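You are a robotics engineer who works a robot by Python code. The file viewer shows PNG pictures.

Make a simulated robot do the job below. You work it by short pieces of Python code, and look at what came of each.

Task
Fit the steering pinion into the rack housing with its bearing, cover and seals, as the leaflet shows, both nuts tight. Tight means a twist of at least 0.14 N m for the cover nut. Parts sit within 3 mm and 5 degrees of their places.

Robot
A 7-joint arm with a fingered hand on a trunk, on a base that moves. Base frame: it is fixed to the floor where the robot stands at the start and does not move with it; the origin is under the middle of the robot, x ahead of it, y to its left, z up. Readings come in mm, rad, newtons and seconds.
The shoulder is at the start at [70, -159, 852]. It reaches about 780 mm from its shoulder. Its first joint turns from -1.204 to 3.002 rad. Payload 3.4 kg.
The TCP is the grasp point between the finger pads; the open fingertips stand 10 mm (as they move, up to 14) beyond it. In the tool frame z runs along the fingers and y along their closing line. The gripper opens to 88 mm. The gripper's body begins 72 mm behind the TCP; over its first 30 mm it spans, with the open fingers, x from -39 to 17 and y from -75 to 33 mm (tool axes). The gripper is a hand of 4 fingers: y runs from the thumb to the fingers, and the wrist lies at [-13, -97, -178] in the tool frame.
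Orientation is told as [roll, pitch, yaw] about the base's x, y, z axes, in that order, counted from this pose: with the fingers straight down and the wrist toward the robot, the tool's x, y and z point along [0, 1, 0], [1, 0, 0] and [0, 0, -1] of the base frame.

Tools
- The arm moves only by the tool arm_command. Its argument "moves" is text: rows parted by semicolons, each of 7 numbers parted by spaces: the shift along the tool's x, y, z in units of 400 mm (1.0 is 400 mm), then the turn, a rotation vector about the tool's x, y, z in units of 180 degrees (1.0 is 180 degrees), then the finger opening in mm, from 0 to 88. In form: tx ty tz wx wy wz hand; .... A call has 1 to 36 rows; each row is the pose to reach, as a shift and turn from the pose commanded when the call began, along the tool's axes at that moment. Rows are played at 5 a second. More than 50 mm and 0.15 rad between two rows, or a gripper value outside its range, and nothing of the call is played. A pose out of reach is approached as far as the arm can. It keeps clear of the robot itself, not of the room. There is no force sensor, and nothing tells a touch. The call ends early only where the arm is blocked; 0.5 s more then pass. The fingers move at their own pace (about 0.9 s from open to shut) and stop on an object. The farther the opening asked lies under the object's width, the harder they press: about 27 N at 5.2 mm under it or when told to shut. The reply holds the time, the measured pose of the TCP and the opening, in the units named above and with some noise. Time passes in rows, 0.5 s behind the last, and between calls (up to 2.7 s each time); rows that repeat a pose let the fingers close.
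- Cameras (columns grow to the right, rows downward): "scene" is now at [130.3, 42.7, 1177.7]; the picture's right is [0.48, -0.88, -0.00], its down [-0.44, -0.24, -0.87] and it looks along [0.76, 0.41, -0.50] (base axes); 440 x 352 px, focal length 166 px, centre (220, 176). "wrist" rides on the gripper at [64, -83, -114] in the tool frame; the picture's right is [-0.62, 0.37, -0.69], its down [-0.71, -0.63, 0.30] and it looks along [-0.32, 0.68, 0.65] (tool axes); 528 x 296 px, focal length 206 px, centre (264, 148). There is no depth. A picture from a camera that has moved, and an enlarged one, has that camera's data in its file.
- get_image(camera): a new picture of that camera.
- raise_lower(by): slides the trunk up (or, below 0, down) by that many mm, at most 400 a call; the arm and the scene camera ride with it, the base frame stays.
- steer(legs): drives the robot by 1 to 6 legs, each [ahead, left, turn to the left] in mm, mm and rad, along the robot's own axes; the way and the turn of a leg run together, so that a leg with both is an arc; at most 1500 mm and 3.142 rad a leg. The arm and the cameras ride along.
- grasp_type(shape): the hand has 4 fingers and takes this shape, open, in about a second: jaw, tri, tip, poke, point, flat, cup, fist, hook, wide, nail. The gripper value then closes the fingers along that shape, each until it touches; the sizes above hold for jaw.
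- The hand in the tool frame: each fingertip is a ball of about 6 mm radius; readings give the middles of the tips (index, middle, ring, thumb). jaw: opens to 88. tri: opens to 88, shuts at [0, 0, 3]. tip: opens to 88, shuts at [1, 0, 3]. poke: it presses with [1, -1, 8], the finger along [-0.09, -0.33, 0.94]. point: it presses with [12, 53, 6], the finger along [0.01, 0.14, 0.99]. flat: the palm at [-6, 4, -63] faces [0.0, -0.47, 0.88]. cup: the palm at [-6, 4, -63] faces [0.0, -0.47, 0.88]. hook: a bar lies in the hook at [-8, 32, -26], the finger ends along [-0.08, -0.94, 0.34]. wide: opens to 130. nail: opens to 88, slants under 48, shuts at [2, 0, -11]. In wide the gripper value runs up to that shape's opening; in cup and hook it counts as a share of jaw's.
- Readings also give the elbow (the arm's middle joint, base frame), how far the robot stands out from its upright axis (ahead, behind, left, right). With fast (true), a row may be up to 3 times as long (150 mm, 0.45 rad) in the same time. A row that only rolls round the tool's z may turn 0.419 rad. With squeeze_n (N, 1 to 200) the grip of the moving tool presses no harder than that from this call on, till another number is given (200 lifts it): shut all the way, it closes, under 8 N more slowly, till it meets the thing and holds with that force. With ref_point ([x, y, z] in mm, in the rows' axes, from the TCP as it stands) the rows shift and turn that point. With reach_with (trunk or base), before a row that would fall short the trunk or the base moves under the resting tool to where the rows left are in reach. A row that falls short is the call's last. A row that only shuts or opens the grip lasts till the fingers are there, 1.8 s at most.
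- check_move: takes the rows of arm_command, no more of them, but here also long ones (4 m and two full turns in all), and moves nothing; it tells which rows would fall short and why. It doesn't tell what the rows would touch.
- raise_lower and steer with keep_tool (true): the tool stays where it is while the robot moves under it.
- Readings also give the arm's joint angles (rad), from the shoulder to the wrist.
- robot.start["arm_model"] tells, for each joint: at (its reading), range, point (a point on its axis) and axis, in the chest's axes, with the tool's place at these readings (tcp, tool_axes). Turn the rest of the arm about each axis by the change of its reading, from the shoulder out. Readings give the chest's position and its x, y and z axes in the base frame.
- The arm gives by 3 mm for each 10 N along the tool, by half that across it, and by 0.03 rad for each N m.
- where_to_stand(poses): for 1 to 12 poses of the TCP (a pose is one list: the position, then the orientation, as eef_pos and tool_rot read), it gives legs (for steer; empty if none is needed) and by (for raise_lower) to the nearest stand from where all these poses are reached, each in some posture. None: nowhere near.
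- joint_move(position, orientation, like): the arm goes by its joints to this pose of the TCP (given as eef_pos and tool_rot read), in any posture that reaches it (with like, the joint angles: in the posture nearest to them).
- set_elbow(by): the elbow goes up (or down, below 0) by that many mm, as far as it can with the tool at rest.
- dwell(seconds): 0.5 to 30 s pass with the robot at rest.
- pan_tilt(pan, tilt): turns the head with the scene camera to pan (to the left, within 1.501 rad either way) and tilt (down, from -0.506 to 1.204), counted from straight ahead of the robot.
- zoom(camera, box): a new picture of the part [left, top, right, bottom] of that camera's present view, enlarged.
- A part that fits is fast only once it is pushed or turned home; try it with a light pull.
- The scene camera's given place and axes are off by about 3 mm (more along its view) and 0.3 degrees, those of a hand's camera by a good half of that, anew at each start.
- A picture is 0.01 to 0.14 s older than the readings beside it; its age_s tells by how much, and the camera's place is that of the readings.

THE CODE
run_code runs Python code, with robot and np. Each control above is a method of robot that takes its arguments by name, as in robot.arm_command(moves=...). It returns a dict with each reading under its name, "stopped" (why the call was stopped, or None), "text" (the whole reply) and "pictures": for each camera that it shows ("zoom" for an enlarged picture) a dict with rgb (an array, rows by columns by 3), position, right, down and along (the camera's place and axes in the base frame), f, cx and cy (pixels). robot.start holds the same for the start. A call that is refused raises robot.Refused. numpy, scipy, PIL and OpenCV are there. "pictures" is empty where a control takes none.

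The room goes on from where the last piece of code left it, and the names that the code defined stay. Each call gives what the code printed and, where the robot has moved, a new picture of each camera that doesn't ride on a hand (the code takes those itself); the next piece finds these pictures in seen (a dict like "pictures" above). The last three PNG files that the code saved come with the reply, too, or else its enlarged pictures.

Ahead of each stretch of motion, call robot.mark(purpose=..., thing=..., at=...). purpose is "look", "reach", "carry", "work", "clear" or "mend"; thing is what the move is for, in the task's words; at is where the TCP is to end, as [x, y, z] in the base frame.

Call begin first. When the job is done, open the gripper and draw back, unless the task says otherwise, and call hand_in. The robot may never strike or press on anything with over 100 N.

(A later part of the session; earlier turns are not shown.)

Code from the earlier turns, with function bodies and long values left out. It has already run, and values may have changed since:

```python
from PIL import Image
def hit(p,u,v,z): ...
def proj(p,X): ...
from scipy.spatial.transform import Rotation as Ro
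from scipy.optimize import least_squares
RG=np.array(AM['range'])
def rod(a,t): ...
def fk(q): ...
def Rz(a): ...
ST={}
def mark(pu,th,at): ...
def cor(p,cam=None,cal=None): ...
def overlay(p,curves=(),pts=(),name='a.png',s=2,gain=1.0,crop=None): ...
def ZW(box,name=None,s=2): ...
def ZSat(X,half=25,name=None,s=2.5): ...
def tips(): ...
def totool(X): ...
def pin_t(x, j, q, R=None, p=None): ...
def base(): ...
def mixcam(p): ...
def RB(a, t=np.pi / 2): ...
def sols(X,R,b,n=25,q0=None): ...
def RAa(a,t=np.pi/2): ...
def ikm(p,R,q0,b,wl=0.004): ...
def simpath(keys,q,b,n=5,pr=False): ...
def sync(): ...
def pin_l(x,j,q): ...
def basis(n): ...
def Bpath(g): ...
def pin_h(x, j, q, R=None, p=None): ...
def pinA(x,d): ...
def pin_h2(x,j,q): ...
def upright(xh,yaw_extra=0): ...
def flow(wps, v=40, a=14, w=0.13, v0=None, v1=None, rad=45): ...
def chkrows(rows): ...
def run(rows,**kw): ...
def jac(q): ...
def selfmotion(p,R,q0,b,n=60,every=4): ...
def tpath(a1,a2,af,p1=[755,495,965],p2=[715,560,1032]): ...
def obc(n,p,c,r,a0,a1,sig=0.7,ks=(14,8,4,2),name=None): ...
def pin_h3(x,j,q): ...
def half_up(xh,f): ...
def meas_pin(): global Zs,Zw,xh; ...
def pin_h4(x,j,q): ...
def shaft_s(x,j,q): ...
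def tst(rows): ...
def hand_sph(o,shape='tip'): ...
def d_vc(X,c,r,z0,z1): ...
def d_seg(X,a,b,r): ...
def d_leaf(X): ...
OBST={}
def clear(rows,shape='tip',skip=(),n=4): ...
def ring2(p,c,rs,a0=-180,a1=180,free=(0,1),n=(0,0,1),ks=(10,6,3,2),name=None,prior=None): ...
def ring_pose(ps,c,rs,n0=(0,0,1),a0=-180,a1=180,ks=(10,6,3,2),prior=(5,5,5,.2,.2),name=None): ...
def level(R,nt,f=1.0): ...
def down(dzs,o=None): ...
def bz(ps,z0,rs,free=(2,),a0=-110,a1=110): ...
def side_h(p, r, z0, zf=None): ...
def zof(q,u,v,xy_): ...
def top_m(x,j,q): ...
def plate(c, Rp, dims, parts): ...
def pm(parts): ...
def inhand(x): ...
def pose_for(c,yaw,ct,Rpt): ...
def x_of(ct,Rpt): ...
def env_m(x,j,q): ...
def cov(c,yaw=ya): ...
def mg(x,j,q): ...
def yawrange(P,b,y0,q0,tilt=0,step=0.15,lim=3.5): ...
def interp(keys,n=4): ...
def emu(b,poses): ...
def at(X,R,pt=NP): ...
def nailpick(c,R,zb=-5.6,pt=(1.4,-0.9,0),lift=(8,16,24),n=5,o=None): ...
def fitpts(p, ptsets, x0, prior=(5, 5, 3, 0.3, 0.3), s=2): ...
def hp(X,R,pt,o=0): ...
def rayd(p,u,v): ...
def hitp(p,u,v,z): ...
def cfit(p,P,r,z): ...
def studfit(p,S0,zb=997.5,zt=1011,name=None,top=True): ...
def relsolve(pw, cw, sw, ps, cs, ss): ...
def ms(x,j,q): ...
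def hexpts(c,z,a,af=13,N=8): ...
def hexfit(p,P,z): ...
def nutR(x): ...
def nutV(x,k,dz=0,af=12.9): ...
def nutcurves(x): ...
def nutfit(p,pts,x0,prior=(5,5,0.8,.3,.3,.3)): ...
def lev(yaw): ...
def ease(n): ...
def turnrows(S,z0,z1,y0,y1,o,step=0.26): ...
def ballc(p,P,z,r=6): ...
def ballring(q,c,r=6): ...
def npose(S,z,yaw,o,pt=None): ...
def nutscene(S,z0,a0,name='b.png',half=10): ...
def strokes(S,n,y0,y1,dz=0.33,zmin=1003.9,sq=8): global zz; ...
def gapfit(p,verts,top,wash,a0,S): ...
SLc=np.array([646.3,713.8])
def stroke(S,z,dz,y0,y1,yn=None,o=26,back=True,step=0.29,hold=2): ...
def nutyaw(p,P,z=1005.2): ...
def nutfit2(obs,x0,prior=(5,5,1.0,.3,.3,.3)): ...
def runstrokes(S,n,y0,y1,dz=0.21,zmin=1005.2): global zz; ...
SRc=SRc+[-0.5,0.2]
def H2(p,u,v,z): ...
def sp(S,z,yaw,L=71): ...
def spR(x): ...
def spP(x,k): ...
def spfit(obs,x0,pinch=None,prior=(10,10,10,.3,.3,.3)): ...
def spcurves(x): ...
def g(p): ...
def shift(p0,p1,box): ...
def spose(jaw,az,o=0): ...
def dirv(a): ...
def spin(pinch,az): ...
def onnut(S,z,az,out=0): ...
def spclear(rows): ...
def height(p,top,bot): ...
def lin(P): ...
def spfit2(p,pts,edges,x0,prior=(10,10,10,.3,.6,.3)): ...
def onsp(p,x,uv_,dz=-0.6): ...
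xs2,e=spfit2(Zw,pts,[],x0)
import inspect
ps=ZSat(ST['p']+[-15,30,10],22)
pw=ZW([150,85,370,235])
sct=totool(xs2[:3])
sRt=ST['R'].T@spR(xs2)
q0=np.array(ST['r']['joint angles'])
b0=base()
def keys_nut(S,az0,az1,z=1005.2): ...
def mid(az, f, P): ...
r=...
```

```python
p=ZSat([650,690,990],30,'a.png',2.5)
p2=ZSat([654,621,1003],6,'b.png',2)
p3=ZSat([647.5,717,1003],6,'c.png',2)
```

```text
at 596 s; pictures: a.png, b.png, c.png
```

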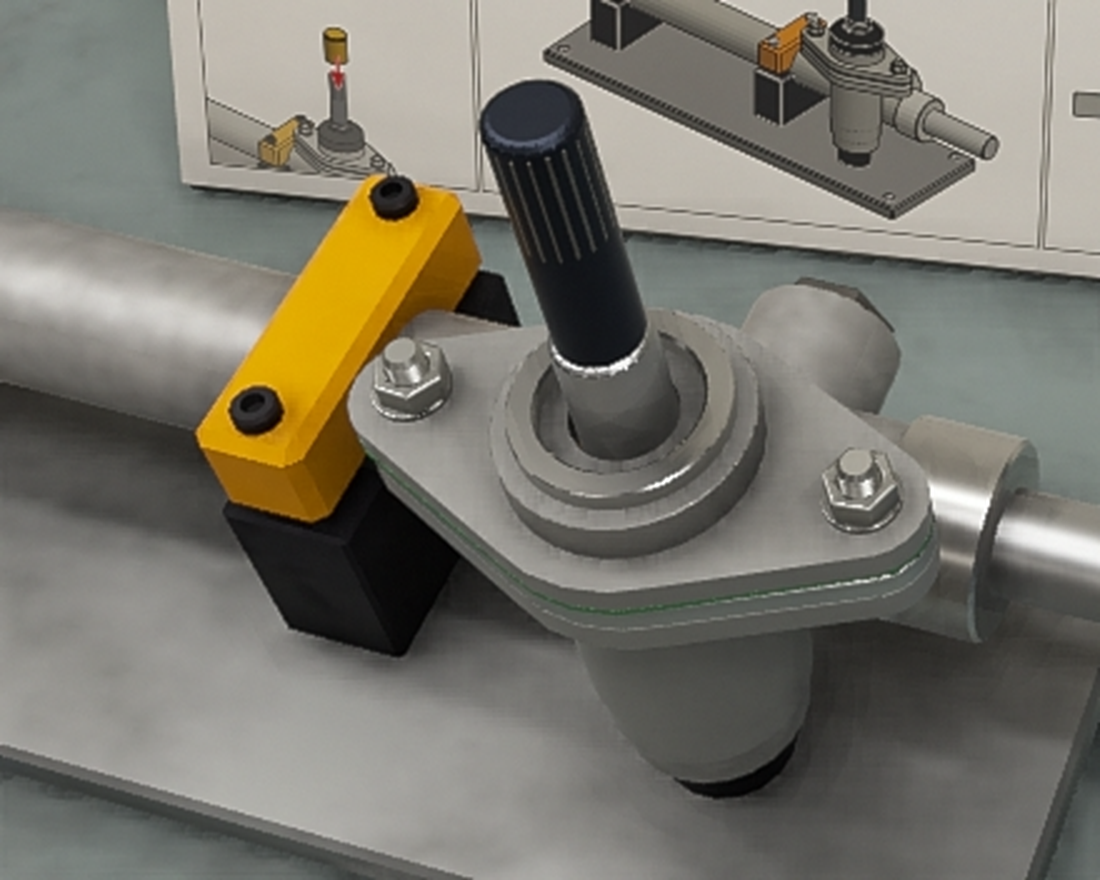

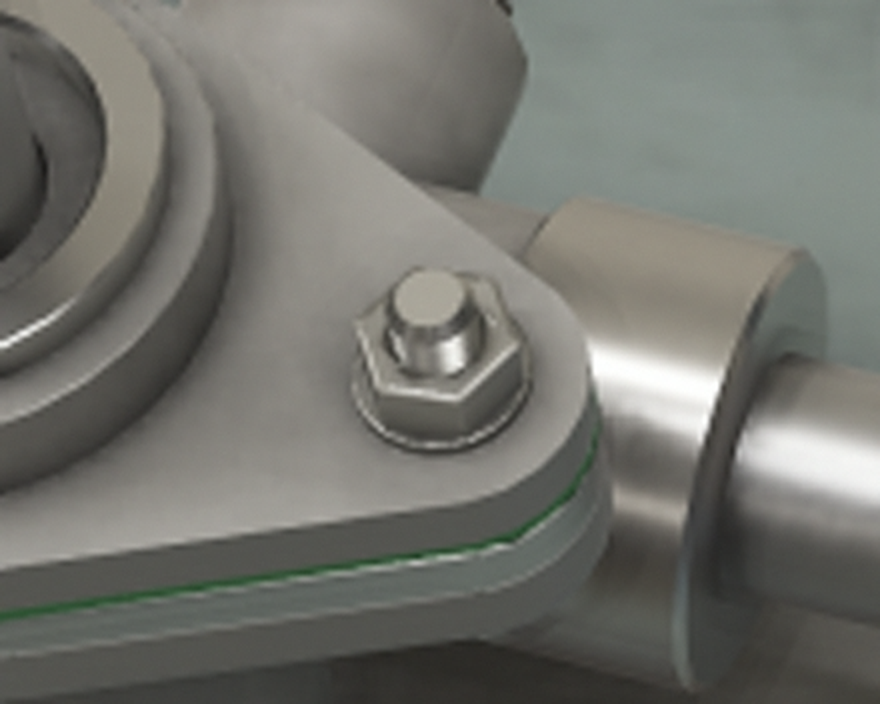

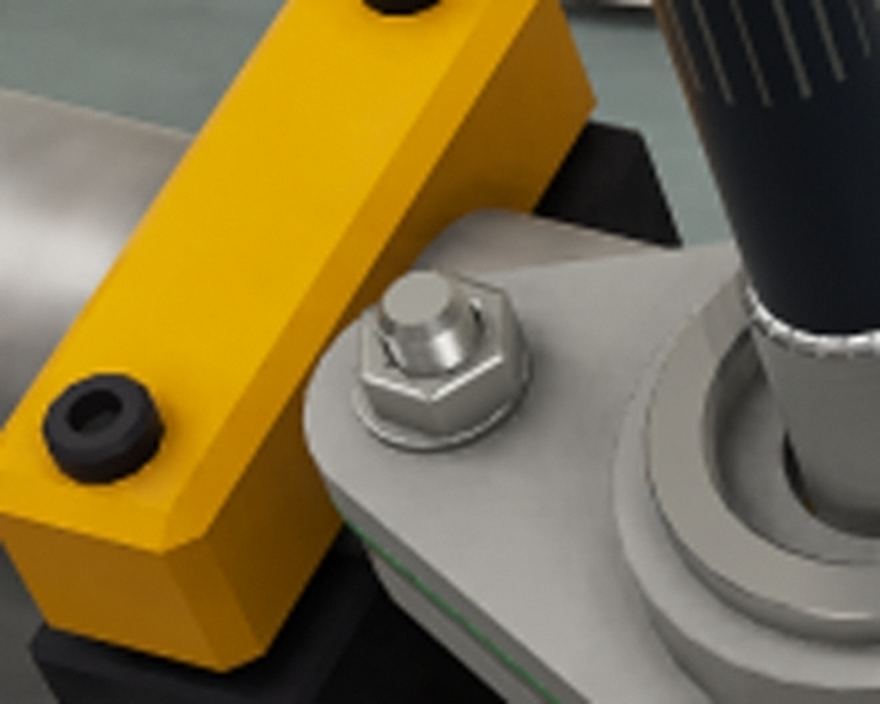

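```python
q=cor(p)
for z in (965,970,975,980,985):
    a=hit(q,256/2.5,403/2.5,z);b=hit(q,393/2.5,191/2.5,z);m=(a+b)/2
    print(z,a.round(1),b.round(1),'mid x',m[0].round(1),'rack x',round(690-22*(m[1]-612)/348,1))
# a hand model for the shut tri shape
def clr2(rows):
    return clear([(p_,R_,0) for p_,R_,o in rows],'tri',n=3),spclear(rows)[:3]
for S,azs in ((SRc,(1.488,1.1,0.7,0.44)),(SLc,(-0.016,-0.4,-0.8,-1.063,-1.4,-1.7))):
    for az in azs:
        print(az,clr2([onnut(S,1005.2,az,15),onnut(S,1005.2,az)])[0])
```

```text
965 [650.1 768.2 965. ] [711.7 772.5 965. ] mid x 680.9 rack x 680.0
970 [647.7 764.8 970. ] [708.5 769.1 970. ] mid x 678.1 rack x 680.2
975 [645.2 761.4 975. ] [705.4 765.6 975. ] mid x 675.3 rack x 680.4
980 [642.8 758.1 980. ] [702.3 762.2 980. ] mid x 672.5 rack x 680.6
985 [640.4 754.7 985. ] [699.1 758.8 985. ] mid x 669.8 rack x 680.9
1.488 [(43.1, 'rack', 'iprox', 1), (46.4, 'flange', 'idip', 1), (53.3, 'studs', 'tip_', 1)]
1.1 [(46.4, 'flange', 'idip', 1), (48.7, 'rack', 'iprox', 1), (53.2, 'studs', 'tip_', 1)]
0.7 [(46.0, 'flange', 'idip', 1), (52.8, 'studs', 'tip_', 1), (64.1, 'rack', 'iprox', 1)]
0.44 [(43.8, 'flange', 'itip', 1), (52.3, 'studs', 'tip_', 1), (69.7, 'shaft', 'itip', 1)]
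-0.016 [(6.0, 'shaft', 'cam', 0), (25.9, 'flange', 'iprox', 1), (51.9, 'studs', 'tip_', 1)]
-0.4 [(6.7, 'shaft', 'cam', 1), (40.9, 'clamp', 'itip', 1), (42.6, 'flange', 'iprox', 1)]
-0.8 [(18.9, 'shaft', 'cam', 1), (24.8, 'clamp', 'itip', 1), (42.6, 'flange', 'idip', 1)]
-1.063 [(16.4, 'clamp', 'itip', 1), (30.2, 'shaft', 'cam', 1), (41.9, 'flange', 'idip', 1)]
-1.4 [(8.4, 'clamp', 'idip', 1), (40.7, 'rack', 'itip', 1), (41.2, 'flange', 'idip', 1)]
-1.7 [(5.9, 'clamp', 'idip', 1), (32.8, 'rack', 'idip', 1), (40.8, 'flange', 'idip', 1)]
at 596 s; pictures: none, as the robot has not moved
```

```python
OBST['clamp']=lambda X:d_seg(X,(645,767,950),(716,772,950),17)
W1=mid(1.75,0.35,[812,410,925]);W2=mid(1.5,0.8,[765,450,975]);W3=onnut(SRc,1022,1.488,28)
rows=flow([(W1[0],W1[1],0),(W2[0],W2[1],0),W3],v=28,a=9,w=0.10)
print(len(rows),clr2(rows));print(tst(rows))
print(simpath([(ST['p'],ST['R'])]+[r_[:2] for r_ in rows[::3]],q0,b0,n=2))
for i,r_ in enumerate(rows):
    Rp=r_[1]@sRt;print(i,r_[0].round(),Ro.from_matrix(Rp).as_euler('xyz').round(2))
tt=flow([(W1[0],W1[1],0),(W2[0],W2[1],0),W3,onnut(SRc,1005,1.488,0),onnut(SRc,1005,1.0,0),onnut(SRc,1005,0.5,0)]);print(tst(tt))
```

```text
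20 ([(28.5, 'table', 'itip', 0), (59.5, 'rack', 'idip', 16), (62.2, 'holder', 'iprox', 0)], [(22.7, 'studs', 19), (32.1, 'flange', 19), (50.3, 'table', 0)])
every row is in reach
(np.float64(0.0), np.float64(0.15), np.float64(0.18), array([ 2.45,  0.94,  0.68,  1.96, -0.56, -1.58,  1.62]), array([ 719.,  253., 1233.]))
0 [837. 394. 897.] [-1.24 -0.02  2.08]
1 [834. 396. 900.] [-1.19 -0.03  2.03]
2 [830. 399. 905.] [-1.11 -0.03  1.98]
3 [825. 402. 911.] [-1.04 -0.03  1.92]
4 [820. 405. 916.] [-0.96 -0.02  1.85]
5 [815. 408. 921.] [-0.88 -0.01  1.8 ]
6 [809. 413. 928.] [-0.8  -0.01  1.75]
7 [803. 418. 935.] [-0.71 -0.01  1.7 ]
8 [795. 424. 943.] [-0.62 -0.02  1.66]
9 [788. 430. 951.] [-0.53 -0.02  1.62]
10 [781. 437. 958.] [-0.44 -0.02  1.58]
11 [773. 443. 966.] [-0.36 -0.01  1.54]
12 [761. 452. 974.] [-0.28 -0.01  1.52]
13 [744. 462. 982.] [-0.22 -0.    1.5 ]
14 [723. 475. 990.] [-0.17 -0.    1.5 ]
15 [700. 488. 998.] [-0.13 -0.    1.49]
16 [ 678.  501. 1006.] [-0.08 -0.    1.49]
17 [ 657.  513. 1013.] [-0.04 -0.    1.49]
18 [ 643.  522. 1018.] [-0.01 -0.    1.49]
19 [ 637.  526. 1021.] [-0.    0.    1.49]
every row is in reach
at 596 s; pictures: scene
```

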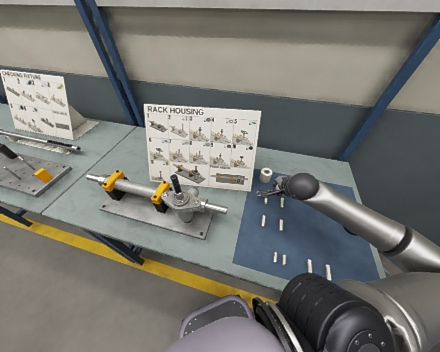

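```python
BOX=[150,85,330,186]
ref=ZW(BOX)
mark('carry','spanner',W3[0])
r=run(rows[:9])
now=ZW(BOX)
Image.fromarray(np.vstack([ref['rgb'],now['rgb']])).resize((1056,1184),Image.LANCZOS).save('a.png')
```

```text
t 598.1 stop None eef [794.4, 426.1, 941.0] [-0.226, 0.609, -0.291] cam-derived [794.9 425.3 941.4] [-0.229   0.609  -0.2947] 
 cmd [795.4 424.1 942.7] [-0.2298  0.6085 -0.2908] w 3.0 [[6.4, 3.9, 1.9], [-7.0, 3.9, 0.6], [-21.8, -4.8, -54.0], [0.6, 1.4, -1.0]] 
 q [2.246, 1.356, 0.937, 1.976, -1.489, -1.728, 1.426] elbow [712.1, 173.0, 1149.2] chest z 1107.6
at 598 s; pictures: scene, a.png
```

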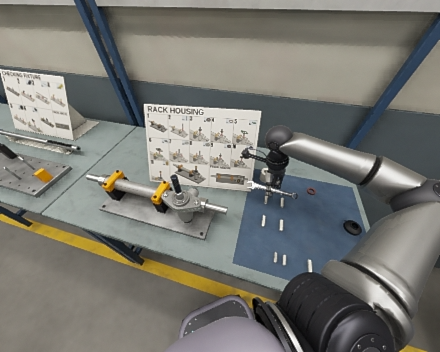

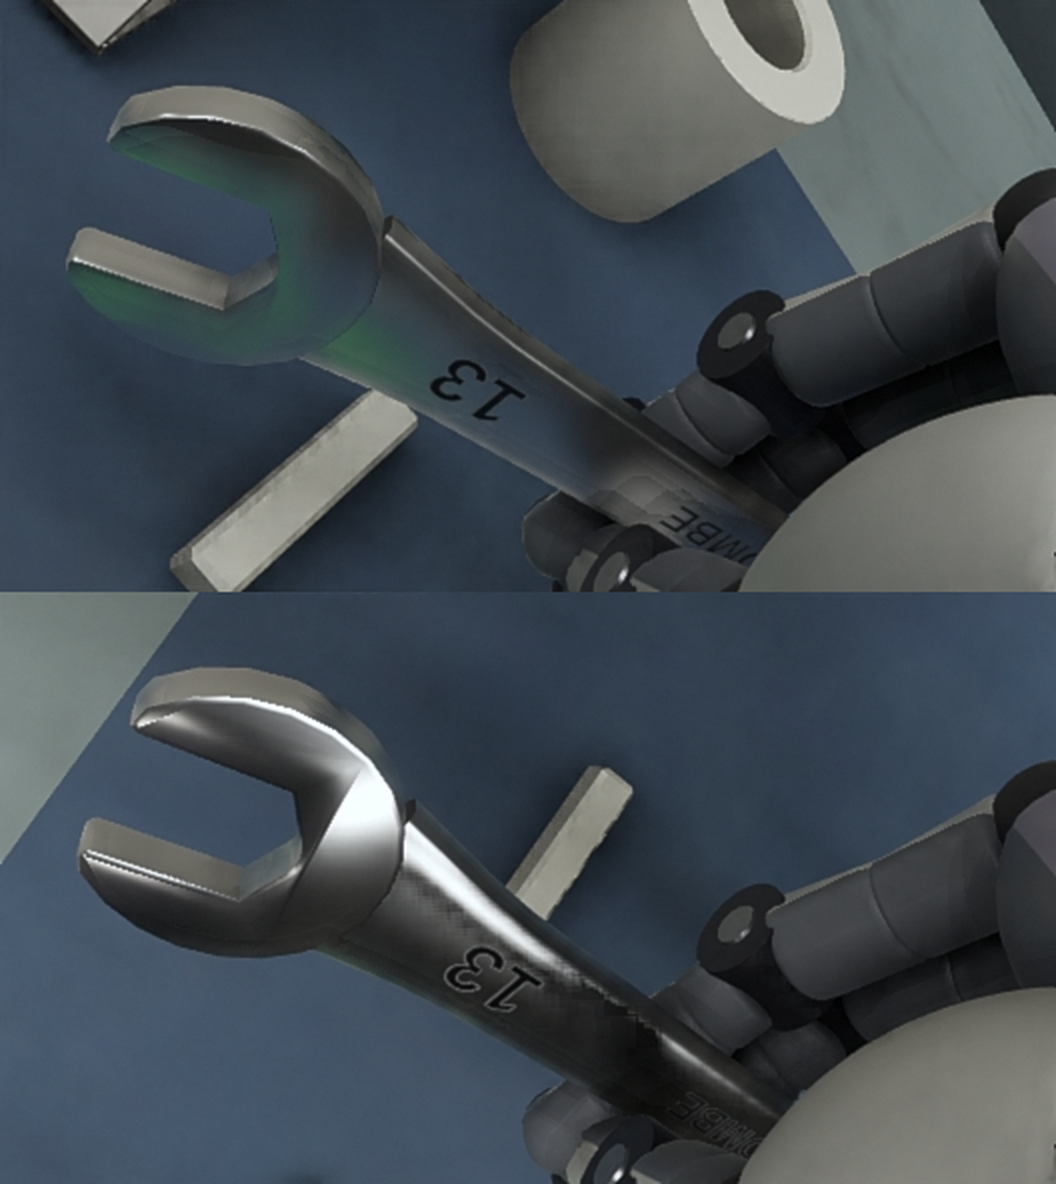

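```python
p=ZSat(ST['p'],8,'a.png',2.5)
p2=ZSat(ST['p'],24,'b.png',2.5)
```

```text
at 598 s; pictures: a.png, b.png
```

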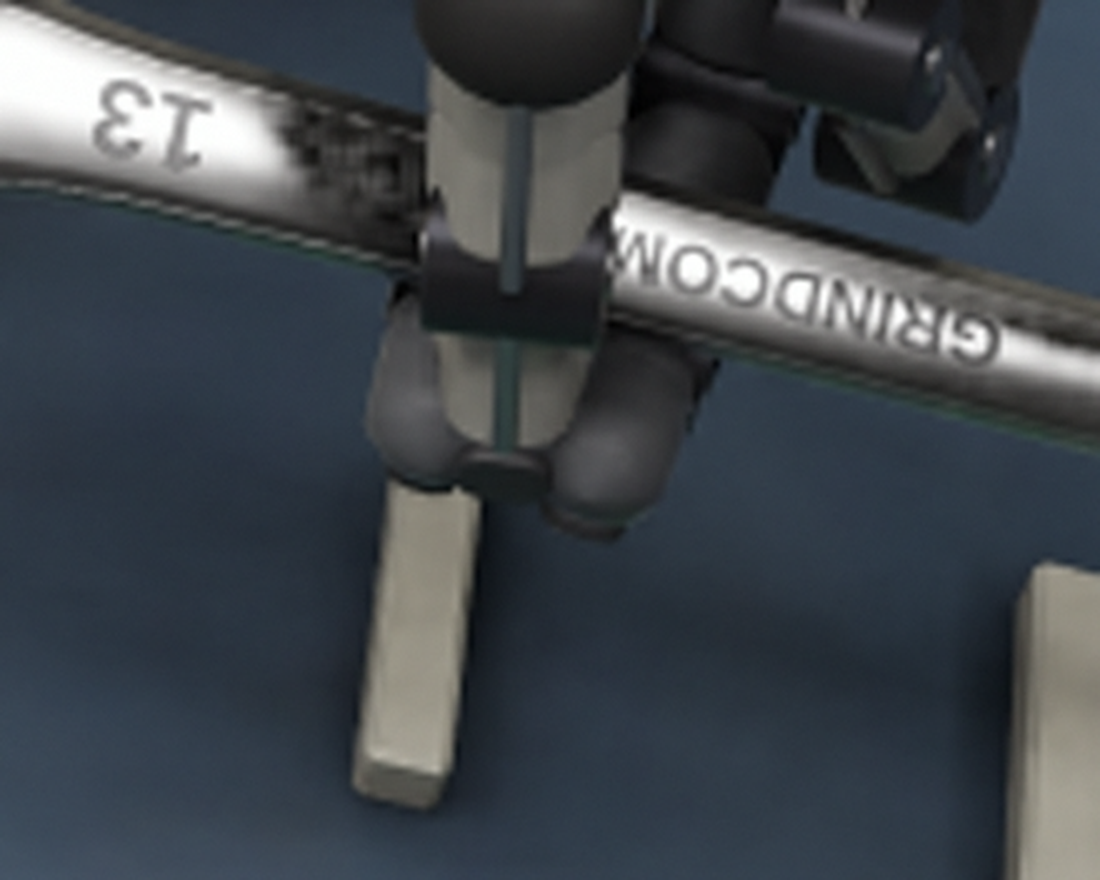

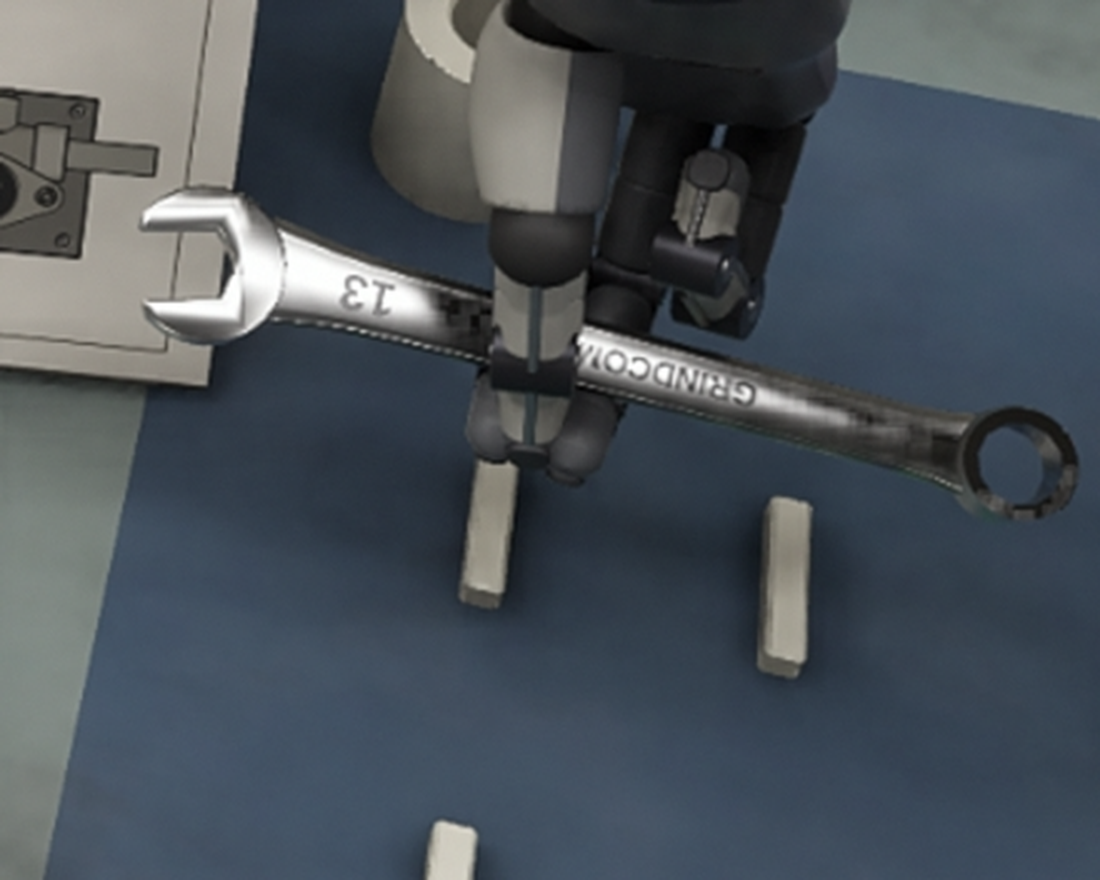

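```python
rr=rows[9:12]+[rows[11]]
r=run(rr,squeeze_n=27)
now=ZW(BOX,'a.png',2)
p=ZSat(ST['p'],10,'b.png',2.5)
p2=ZSat(ST['p'],26,'c.png',2.5)
```

```text
t 599.1 stop None eef [772.3, 443.6, 967.4] [-0.39, 0.847, -0.509] cam-derived [772.7 443.3 967.1] [-0.3942  0.8506 -0.5126] 
 cmd [772.6 443.3 966.2] [-0.3867  0.8493 -0.5097] w 1.1 [[5.1, 0.8, 0.9], [-8.0, 2.5, 0.8], [-21.8, -4.8, -54.0], [0.0, 4.1, -1.2]] 
 q [2.217, 1.244, 0.946, 1.81, -1.182, -1.808, 1.454] elbow [721.4, 199.3, 1161.7] chest z 1108.0
at 599 s; pictures: scene, a.png, b.png, c.png
```

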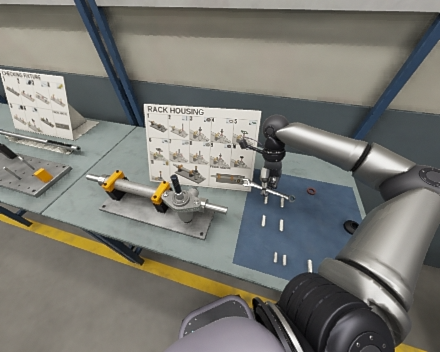

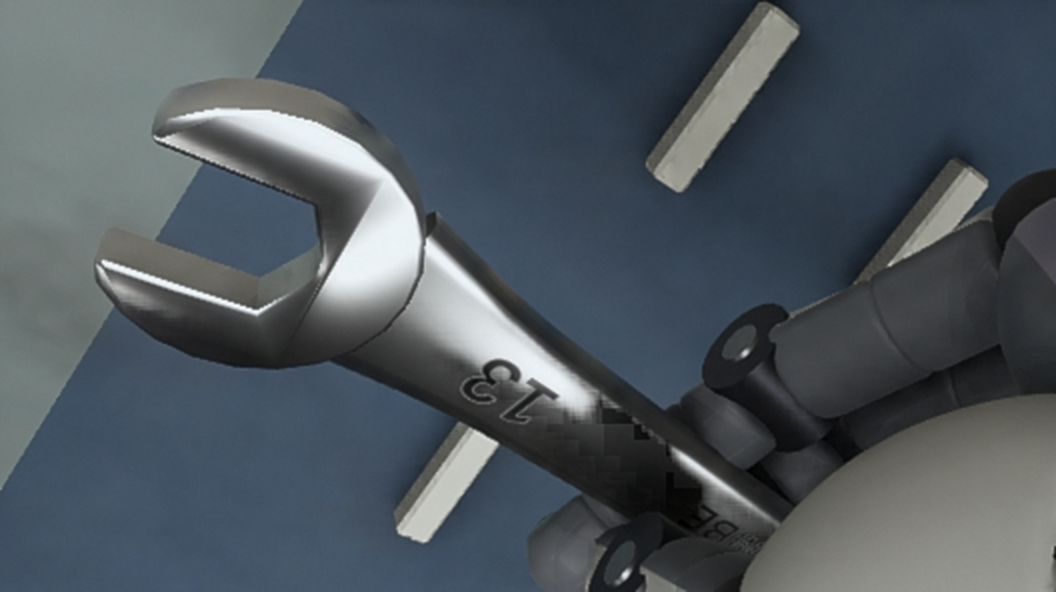

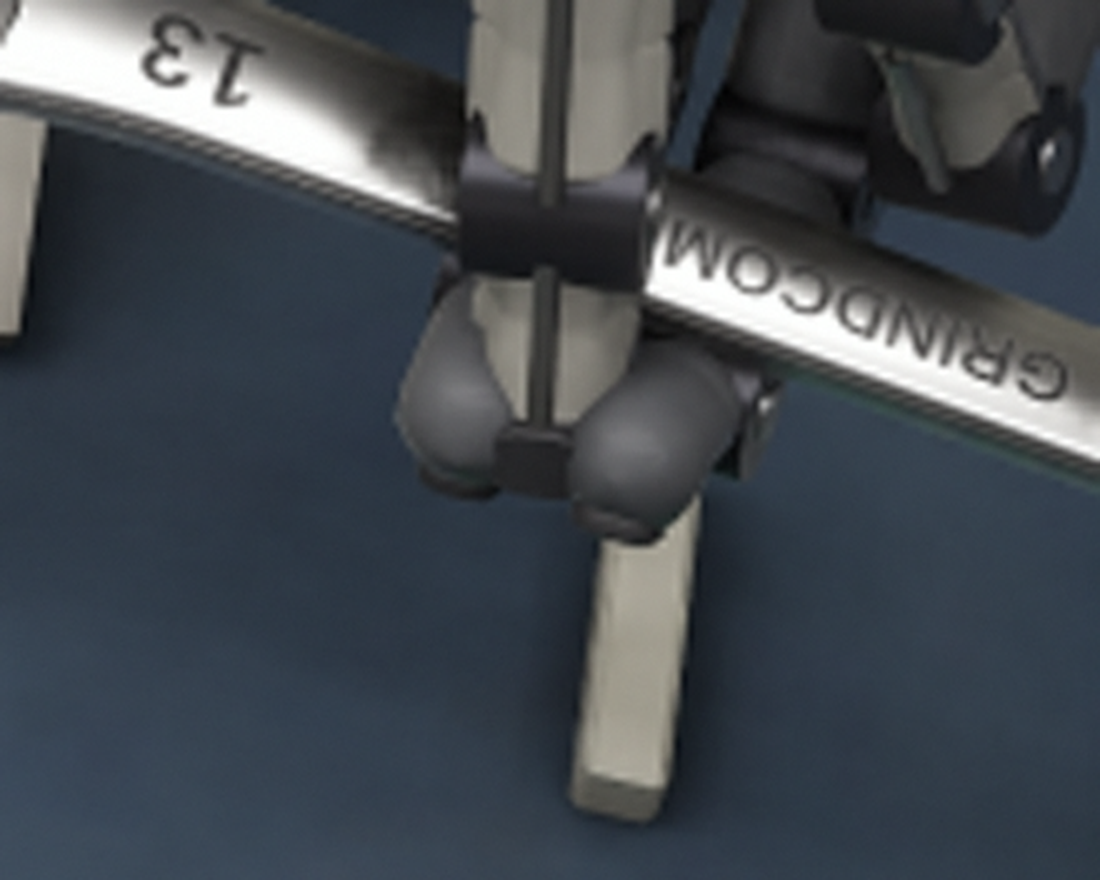

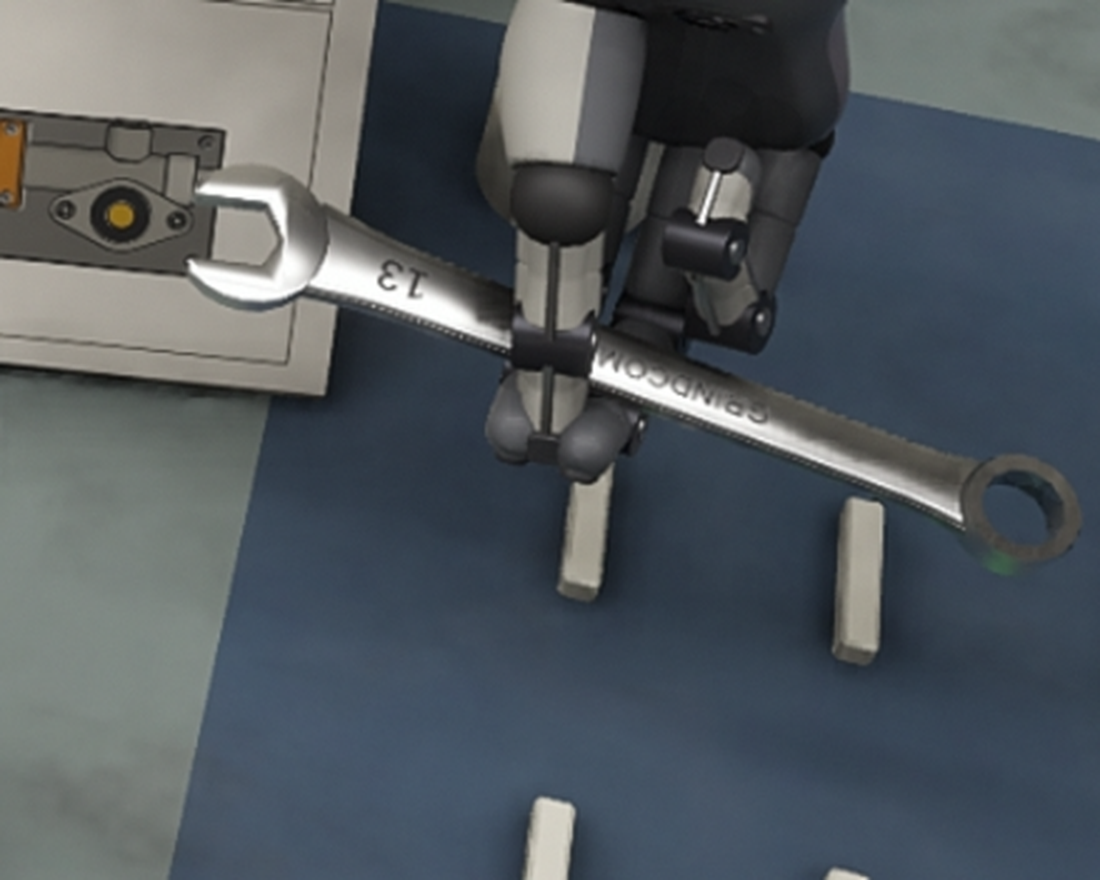

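```python
def spfit3(pw,ptw,ps,pts,x0,sw=2,ss=2.5):
    qw=cor(pw);qs=cor(ps)
    def f(y):
        x=y[:6];d=y[6:9]
        out=[(x-x0)/np.array((20,20,20,.5,.6,.5)),d/2.0]
        out+=[(proj(qw,spP(x,k))*sw-np.array(u))/2.5 for k,u in ptw.items()]
        out+=[(proj(qs,spP(x,k)+d)*ss-np.array(u))/2.0 for k,u in pts.items()]
        return np.concatenate(out)
    r=least_squares(f,np.r_[x0,0,0,0]);return r.x[:6],r.x[6:],r.fun[9:]
def spnow():
    Rp=ST['R']@sRt;e=Ro.from_matrix(Rp).as_euler('xyz');return np.r_[ST['p']+ST['R']@sct,e[2],e[0],e[1]]
x,d,res=spfit3(now,dict(A=(155,140),B=(315,205),T=(324,266),C=(258,315),D=(97,263),Db=(108,230),Cb=(258,277)),p2,dict(A=(196,194),B=(268,205),T=(282,236),C=(262,268),D=(188,264),ring=(1022,508)),spnow())
print(spnow().round(3));print(x.round(3),d.round(2),res.round(1))
print(totool(x[:3]),ST['R'].T@spR(x))
overlay(now,spcurves(x),tips(),name='a.png',s=2,gain=1.2);overlay(p2,spcurves(np.r_[x[:3]+d,x[3:]]),tips(),name='b.png',s=2.5);
```

```text
[788.94  509.509 973.684   1.545  -0.356  -0.011]
[791.376 507.56  974.015   1.68   -2.509  -0.21 ] [-16.41  -1.42  23.97] [ 11.6 -13.2  -3.8  -0.6  -8.8   4.7  -8.4   3.    1.7  -9.6   5.4   1.    0.7  16.7   3.8   9.3   2.2  17.4   0.9   8.2  -0.6  -7.4   1.4 -18.8
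  -7.3  -7.9]
[ 62.75785775 -15.74982537 -18.95914463] [[ 0.84659886  0.50441536  0.16981025]
 [-0.53116678  0.82091883  0.20965238]
 [-0.03364855 -0.26768903  0.96291763]]
at 599 s; pictures: a.png, b.png
```

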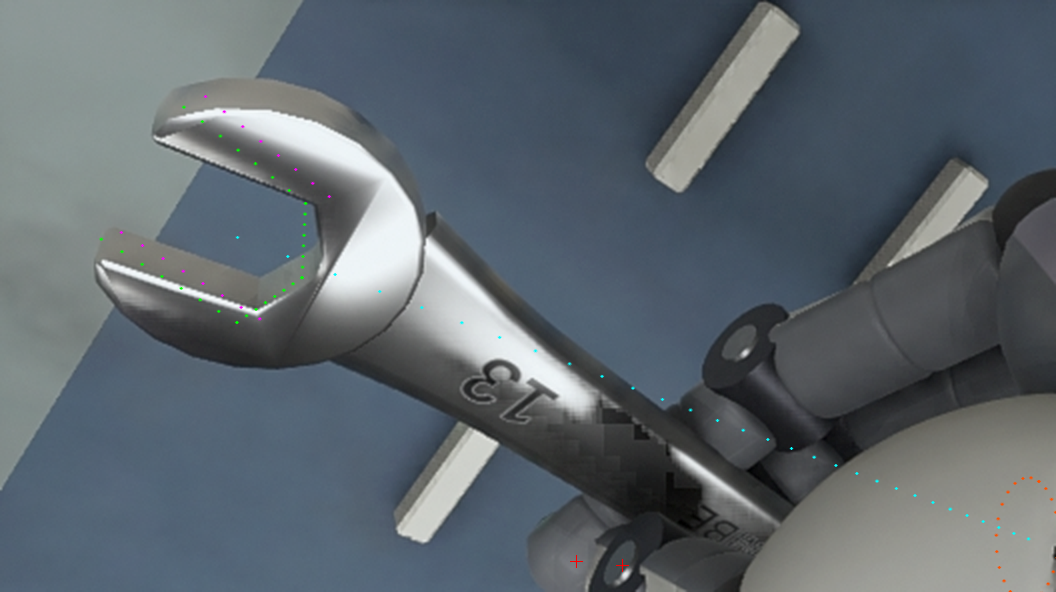

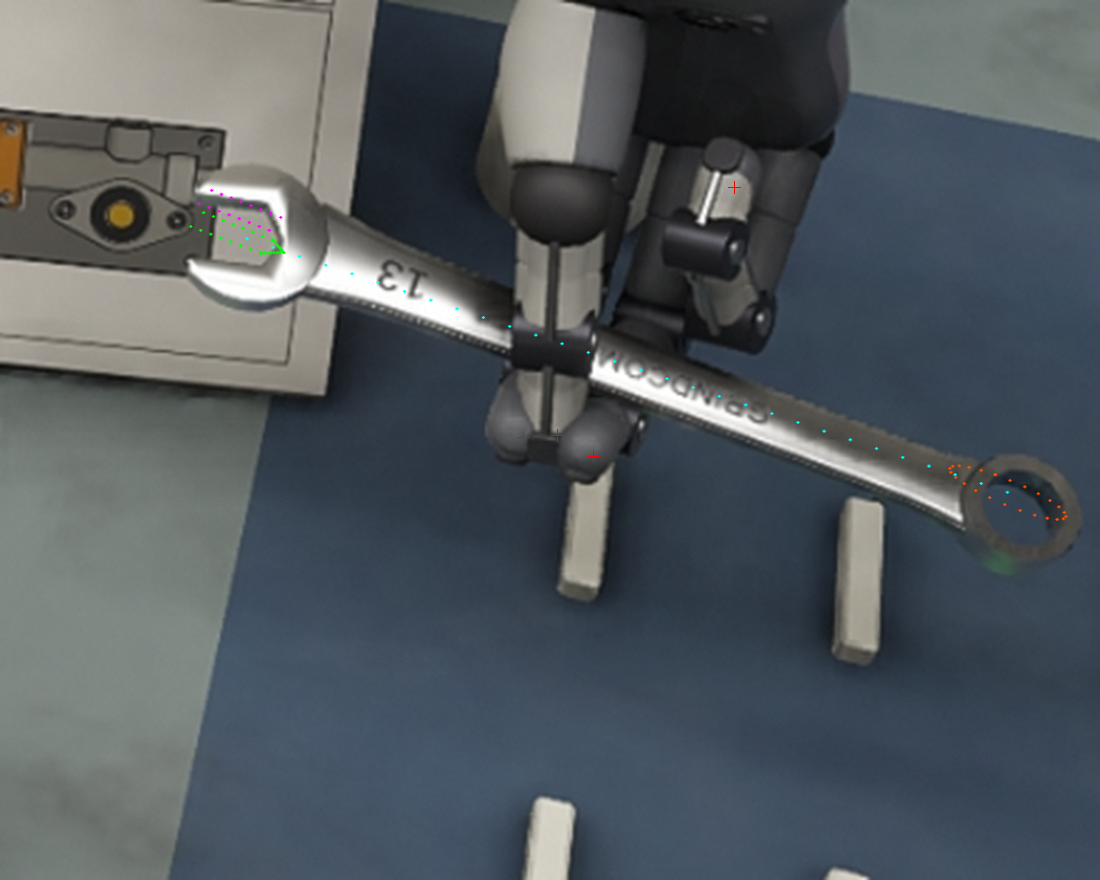

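```python
x,d,res=spfit3(now,dict(D=(155,140),C=(315,205),T=(324,266),B=(258,315),A=(97,263),Ab=(108,230),Bb=(258,277)),p2,dict(D=(196,194),C=(268,205),T=(282,236),B=(262,268),A=(188,264),ring=(1022,508)),spnow())
print(spnow().round(3));print(x.round(3),d.round(2),res.round(1))
print(totool(x[:3]),ST['R'].T@spR(x))
overlay(now,spcurves(x),tips(),name='a.png',s=2,gain=1.2);overlay(p2,spcurves(np.r_[x[:3]+d,x[3:]]),tips(),name='b.png',s=2.5);
```

```text
[788.94  509.509 973.684   1.545  -0.356  -0.011]
[793.021 508.161 979.657   1.53   -0.284  -0.086] [-2.56  0.23  1.06] [-0.3 -0.8  0.3 -1.  -1.8  3.1 -0.  -1.8  0.6 -0.1 -0.3  0.2  1.5  0.7  0.4  0.2 -0.6 -0.9 -0.2  1.6  0.2  0.   1.1 -0.8 -0.6 -0.2]
[ 62.25797249 -19.23075719 -23.70627035] [[ 0.92912353 -0.06677251 -0.36369066]
 [-0.36214955 -0.36296708 -0.8585468 ]
 [-0.07468041  0.92940644 -0.36142289]]
at 599 s; pictures: a.png, b.png
```

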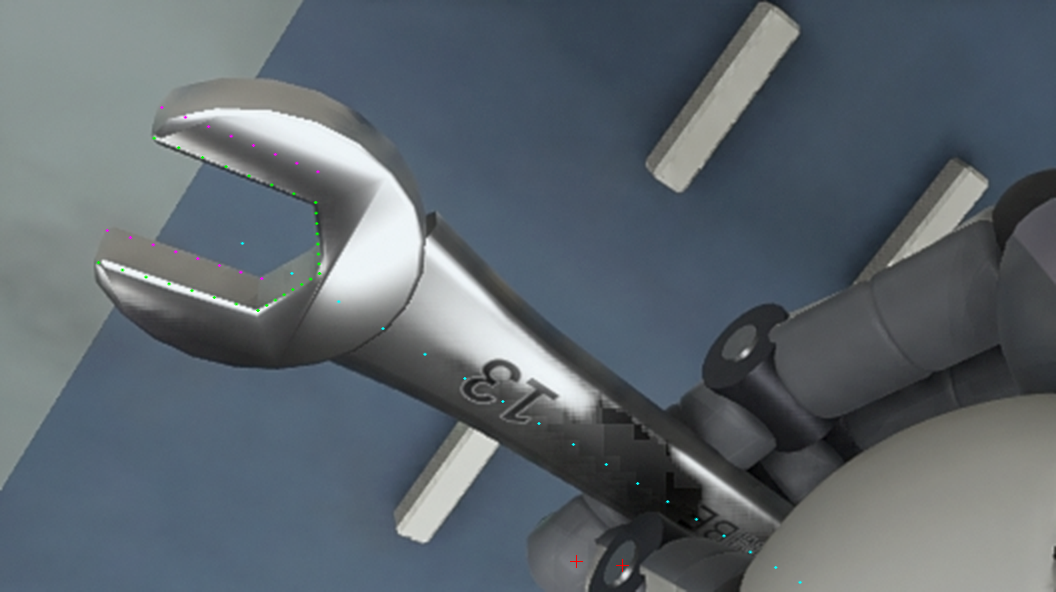

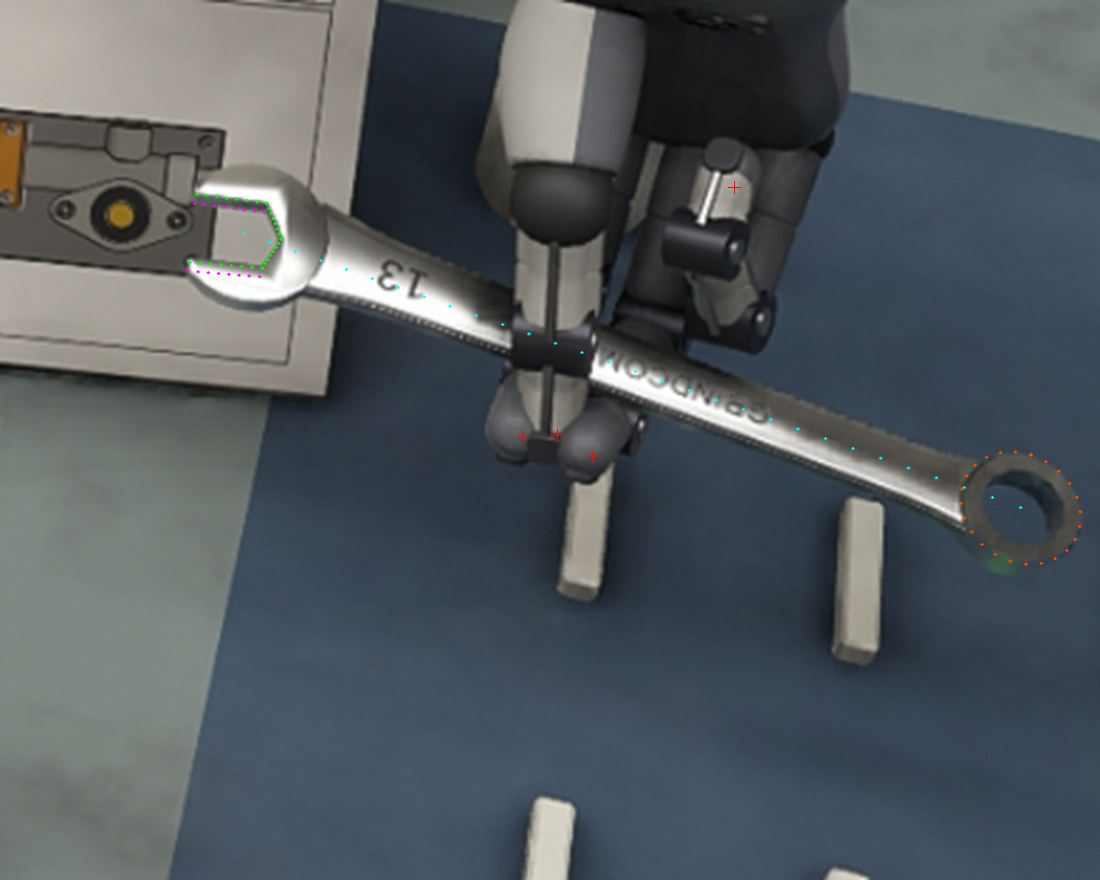

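```python
def linedist(q,s,X0,X1,u):
    a=proj(q,X0)*s;b=proj(q,X1)*s;t=(b-a)/np.linalg.norm(b-a);return (np.array(u)-a)@np.array([-t[1],t[0]])
def spfit4(pw,ptw,lw,ps,pts,ls,x0,sw=2,ss=2.5,ringfree=False):
    qw=cor(pw);qs=cor(ps) if ps is not None else None
    def f(y):
        x=y[:6];d=y[6:9];R=spR(x);H0=x[:3]+R@[-15,0,-0.6];H1=x[:3]+R@[-120,0,-0.6]
        out=[(x-x0)/np.array((20,20,20,.5,.6,.5)),d/2.0,[y[9]/(10 if ringfree else .01),y[10]/(10 if ringfree else .01)]]
        out+=[(proj(qw,spP(x,k))*sw-np.array(u))/(2.5 if k!='T' else 6) for k,u in ptw.items()]
        out+=[[linedist(qw,sw,H0,H1,u)/3 for u in lw]]
        if qs is not None:
            out+=[(proj(qs,spP(x,k)+d+(R@[y[10],0,y[9]] if k=='ring' else 0))*ss-np.array(u))/2.0 for k,u in pts.items()]
            out+=[[linedist(qs,ss,H0+d,H1+d,u)/2 for u in ls]]
        return np.concatenate(out)
    r=least_squares(f,np.r_[x0,0,0,0,0,0]);return r.x[:6],r.x[6:],r.fun[11:]
x,d,res=spfit4(now,dict(D=(155,140),C=(315,205),T=(324,266),B=(258,315),A=(97,263),Ab=(108,230),Bb=(258,277)),[(509,392),(712,522)],p2,dict(D=(196,194),C=(268,205),T=(282,236),B=(262,268),A=(188,264),ring=(1022,508)),[(402,278),(682,385),(900,463)],spnow(),ringfree=True)
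print(x.round(3),d.round(2),res.round(1))
print(totool(x[:3]),ST['R'].T@spR(x))
overlay(now,spcurves(x),tips(),name='a.png',s=2,gain=1.2);overlay(p2,spcurves(np.r_[x[:3]+d[:3],x[3:]]),tips(),name='b.png',s=2.5);
```

```text
[792.897 508.159 979.587   1.537  -0.298  -0.08 ] [-0.9   0.41 -0.23 -4.22 -1.77] [-1.  -0.2 -0.3 -0.6 -0.8  1.4 -0.  -1.7  0.6  0.1 -0.   0.3  1.7  0.7 -1.9  0.7  0.4 -0.4 -0.6 -1.8 -0.2  0.6  0.4 -0.9  1.4 -1.3  0.  -0.  -4.6
 -0.2  0.8]
[ 62.24904229 -19.24912628 -23.56533493] [[ 0.93011599 -0.06931246 -0.36066609]
 [-0.36132693 -0.3485885  -0.86482883]
 [-0.06578064  0.9347095  -0.34927219]]
at 599 s; pictures: a.png, b.png
```

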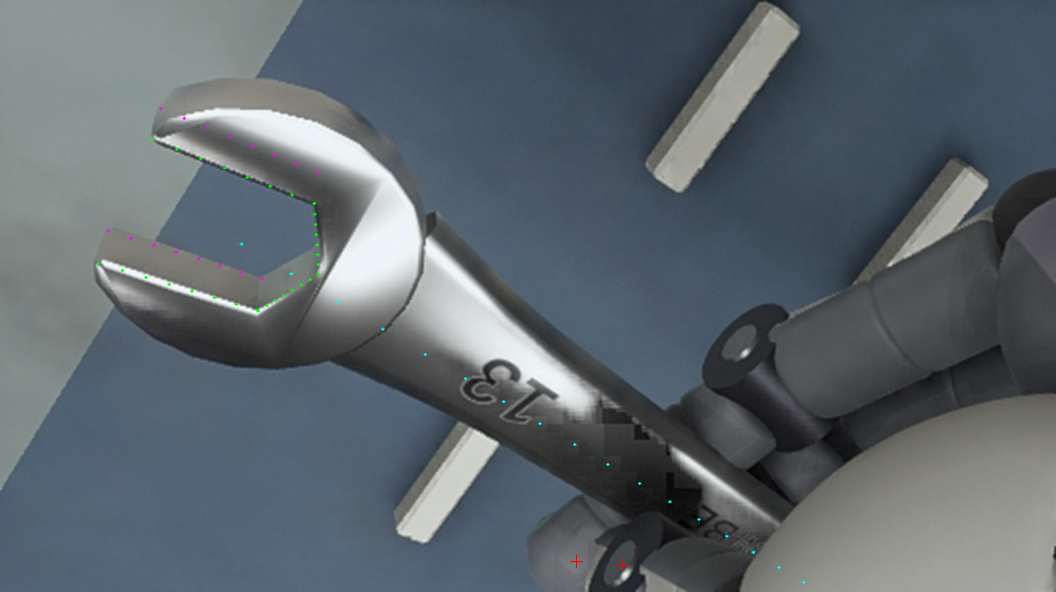

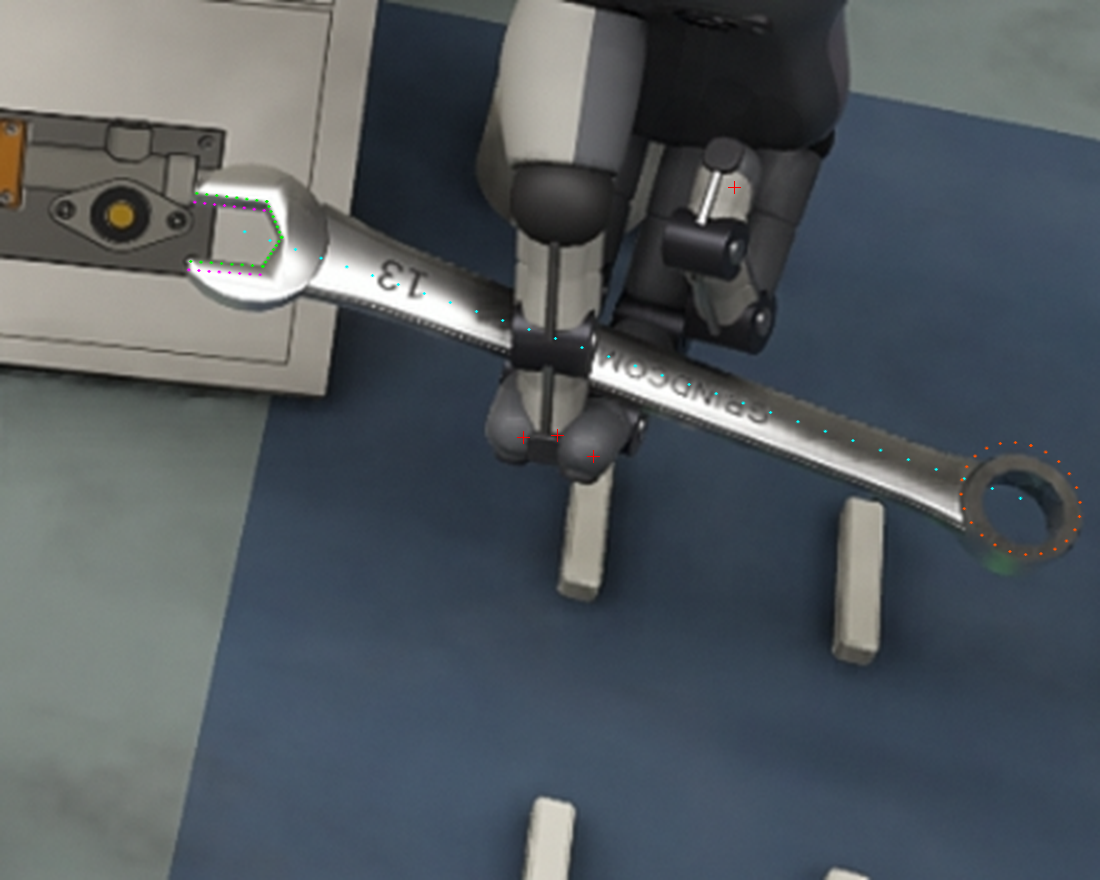

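```python
xs3=np.array([792.95,508.16,979.62,1.533,-0.291,-0.083])
sct=totool(xs3[:3]); sRt=ST['R'].T@spR(xs3)
ref=now
H=onnut(SRc,1013,1.488,25)
Hm=onnut(SRc,1014,1.49,50)
rows=flow([(Hm[0]+[35,0,-4],Hm[1],0),H],v=26,a=8,w=0.08)
print(len(rows),clr2(rows),tst(rows))
tt=flow([H,onnut(SRc,1005,1.488,0),onnut(SRc,1005,1.0,0),onnut(SRc,1005,0.5,0)]);print(tst(tt))
if chkrows(rows):
    mark('carry','spanner',H[0])
    r=run(rows)
    now=ZW(BOX)
    Image.fromarray(np.vstack([ref['rgb'],now['rgb']])).resize((1056,1184),Image.LANCZOS).save('a.png')
    ps=ZSat([654,610,1005],9,'b.png',2.5)
    p2=ZSat(ST['p'],34,'c.png',2.5)
```

```text
9 ([(55.2, 'rack', 'iprox', 7), (56.9, 'shaft', 'cam', 8), (71.0, 'flange', 'idip', 8)], [(18.3, 'studs', 8), (22.7, 'flange', 8), (59.6, 'rack', 6)]) every row is in reach
every row is in reach
9 every row is in reach
t 601.5 stop None eef [634.5, 531.2, 1010.6] [-0.789, 1.038, -0.87] cam-derived [ 633.5  530.3 1012.3] [-0.7879  1.0382 -0.8674] 
 cmd [ 632.6  529.  1010.5] [-0.7943  1.0386 -0.8757] w 0.0 [[7.0, -1.9, 1.2], [-7.9, -4.4, -2.1], [-21.8, -4.8, -54.0], [0.7, 9.8, -3.3]] 
 q [2.204, 0.972, 1.004, 1.963, -0.681, -1.684, 1.81] elbow [734.9, 266.7, 1197.9] chest z 1104.8
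at 601 s; pictures: scene, a.png, b.png, c.png
```

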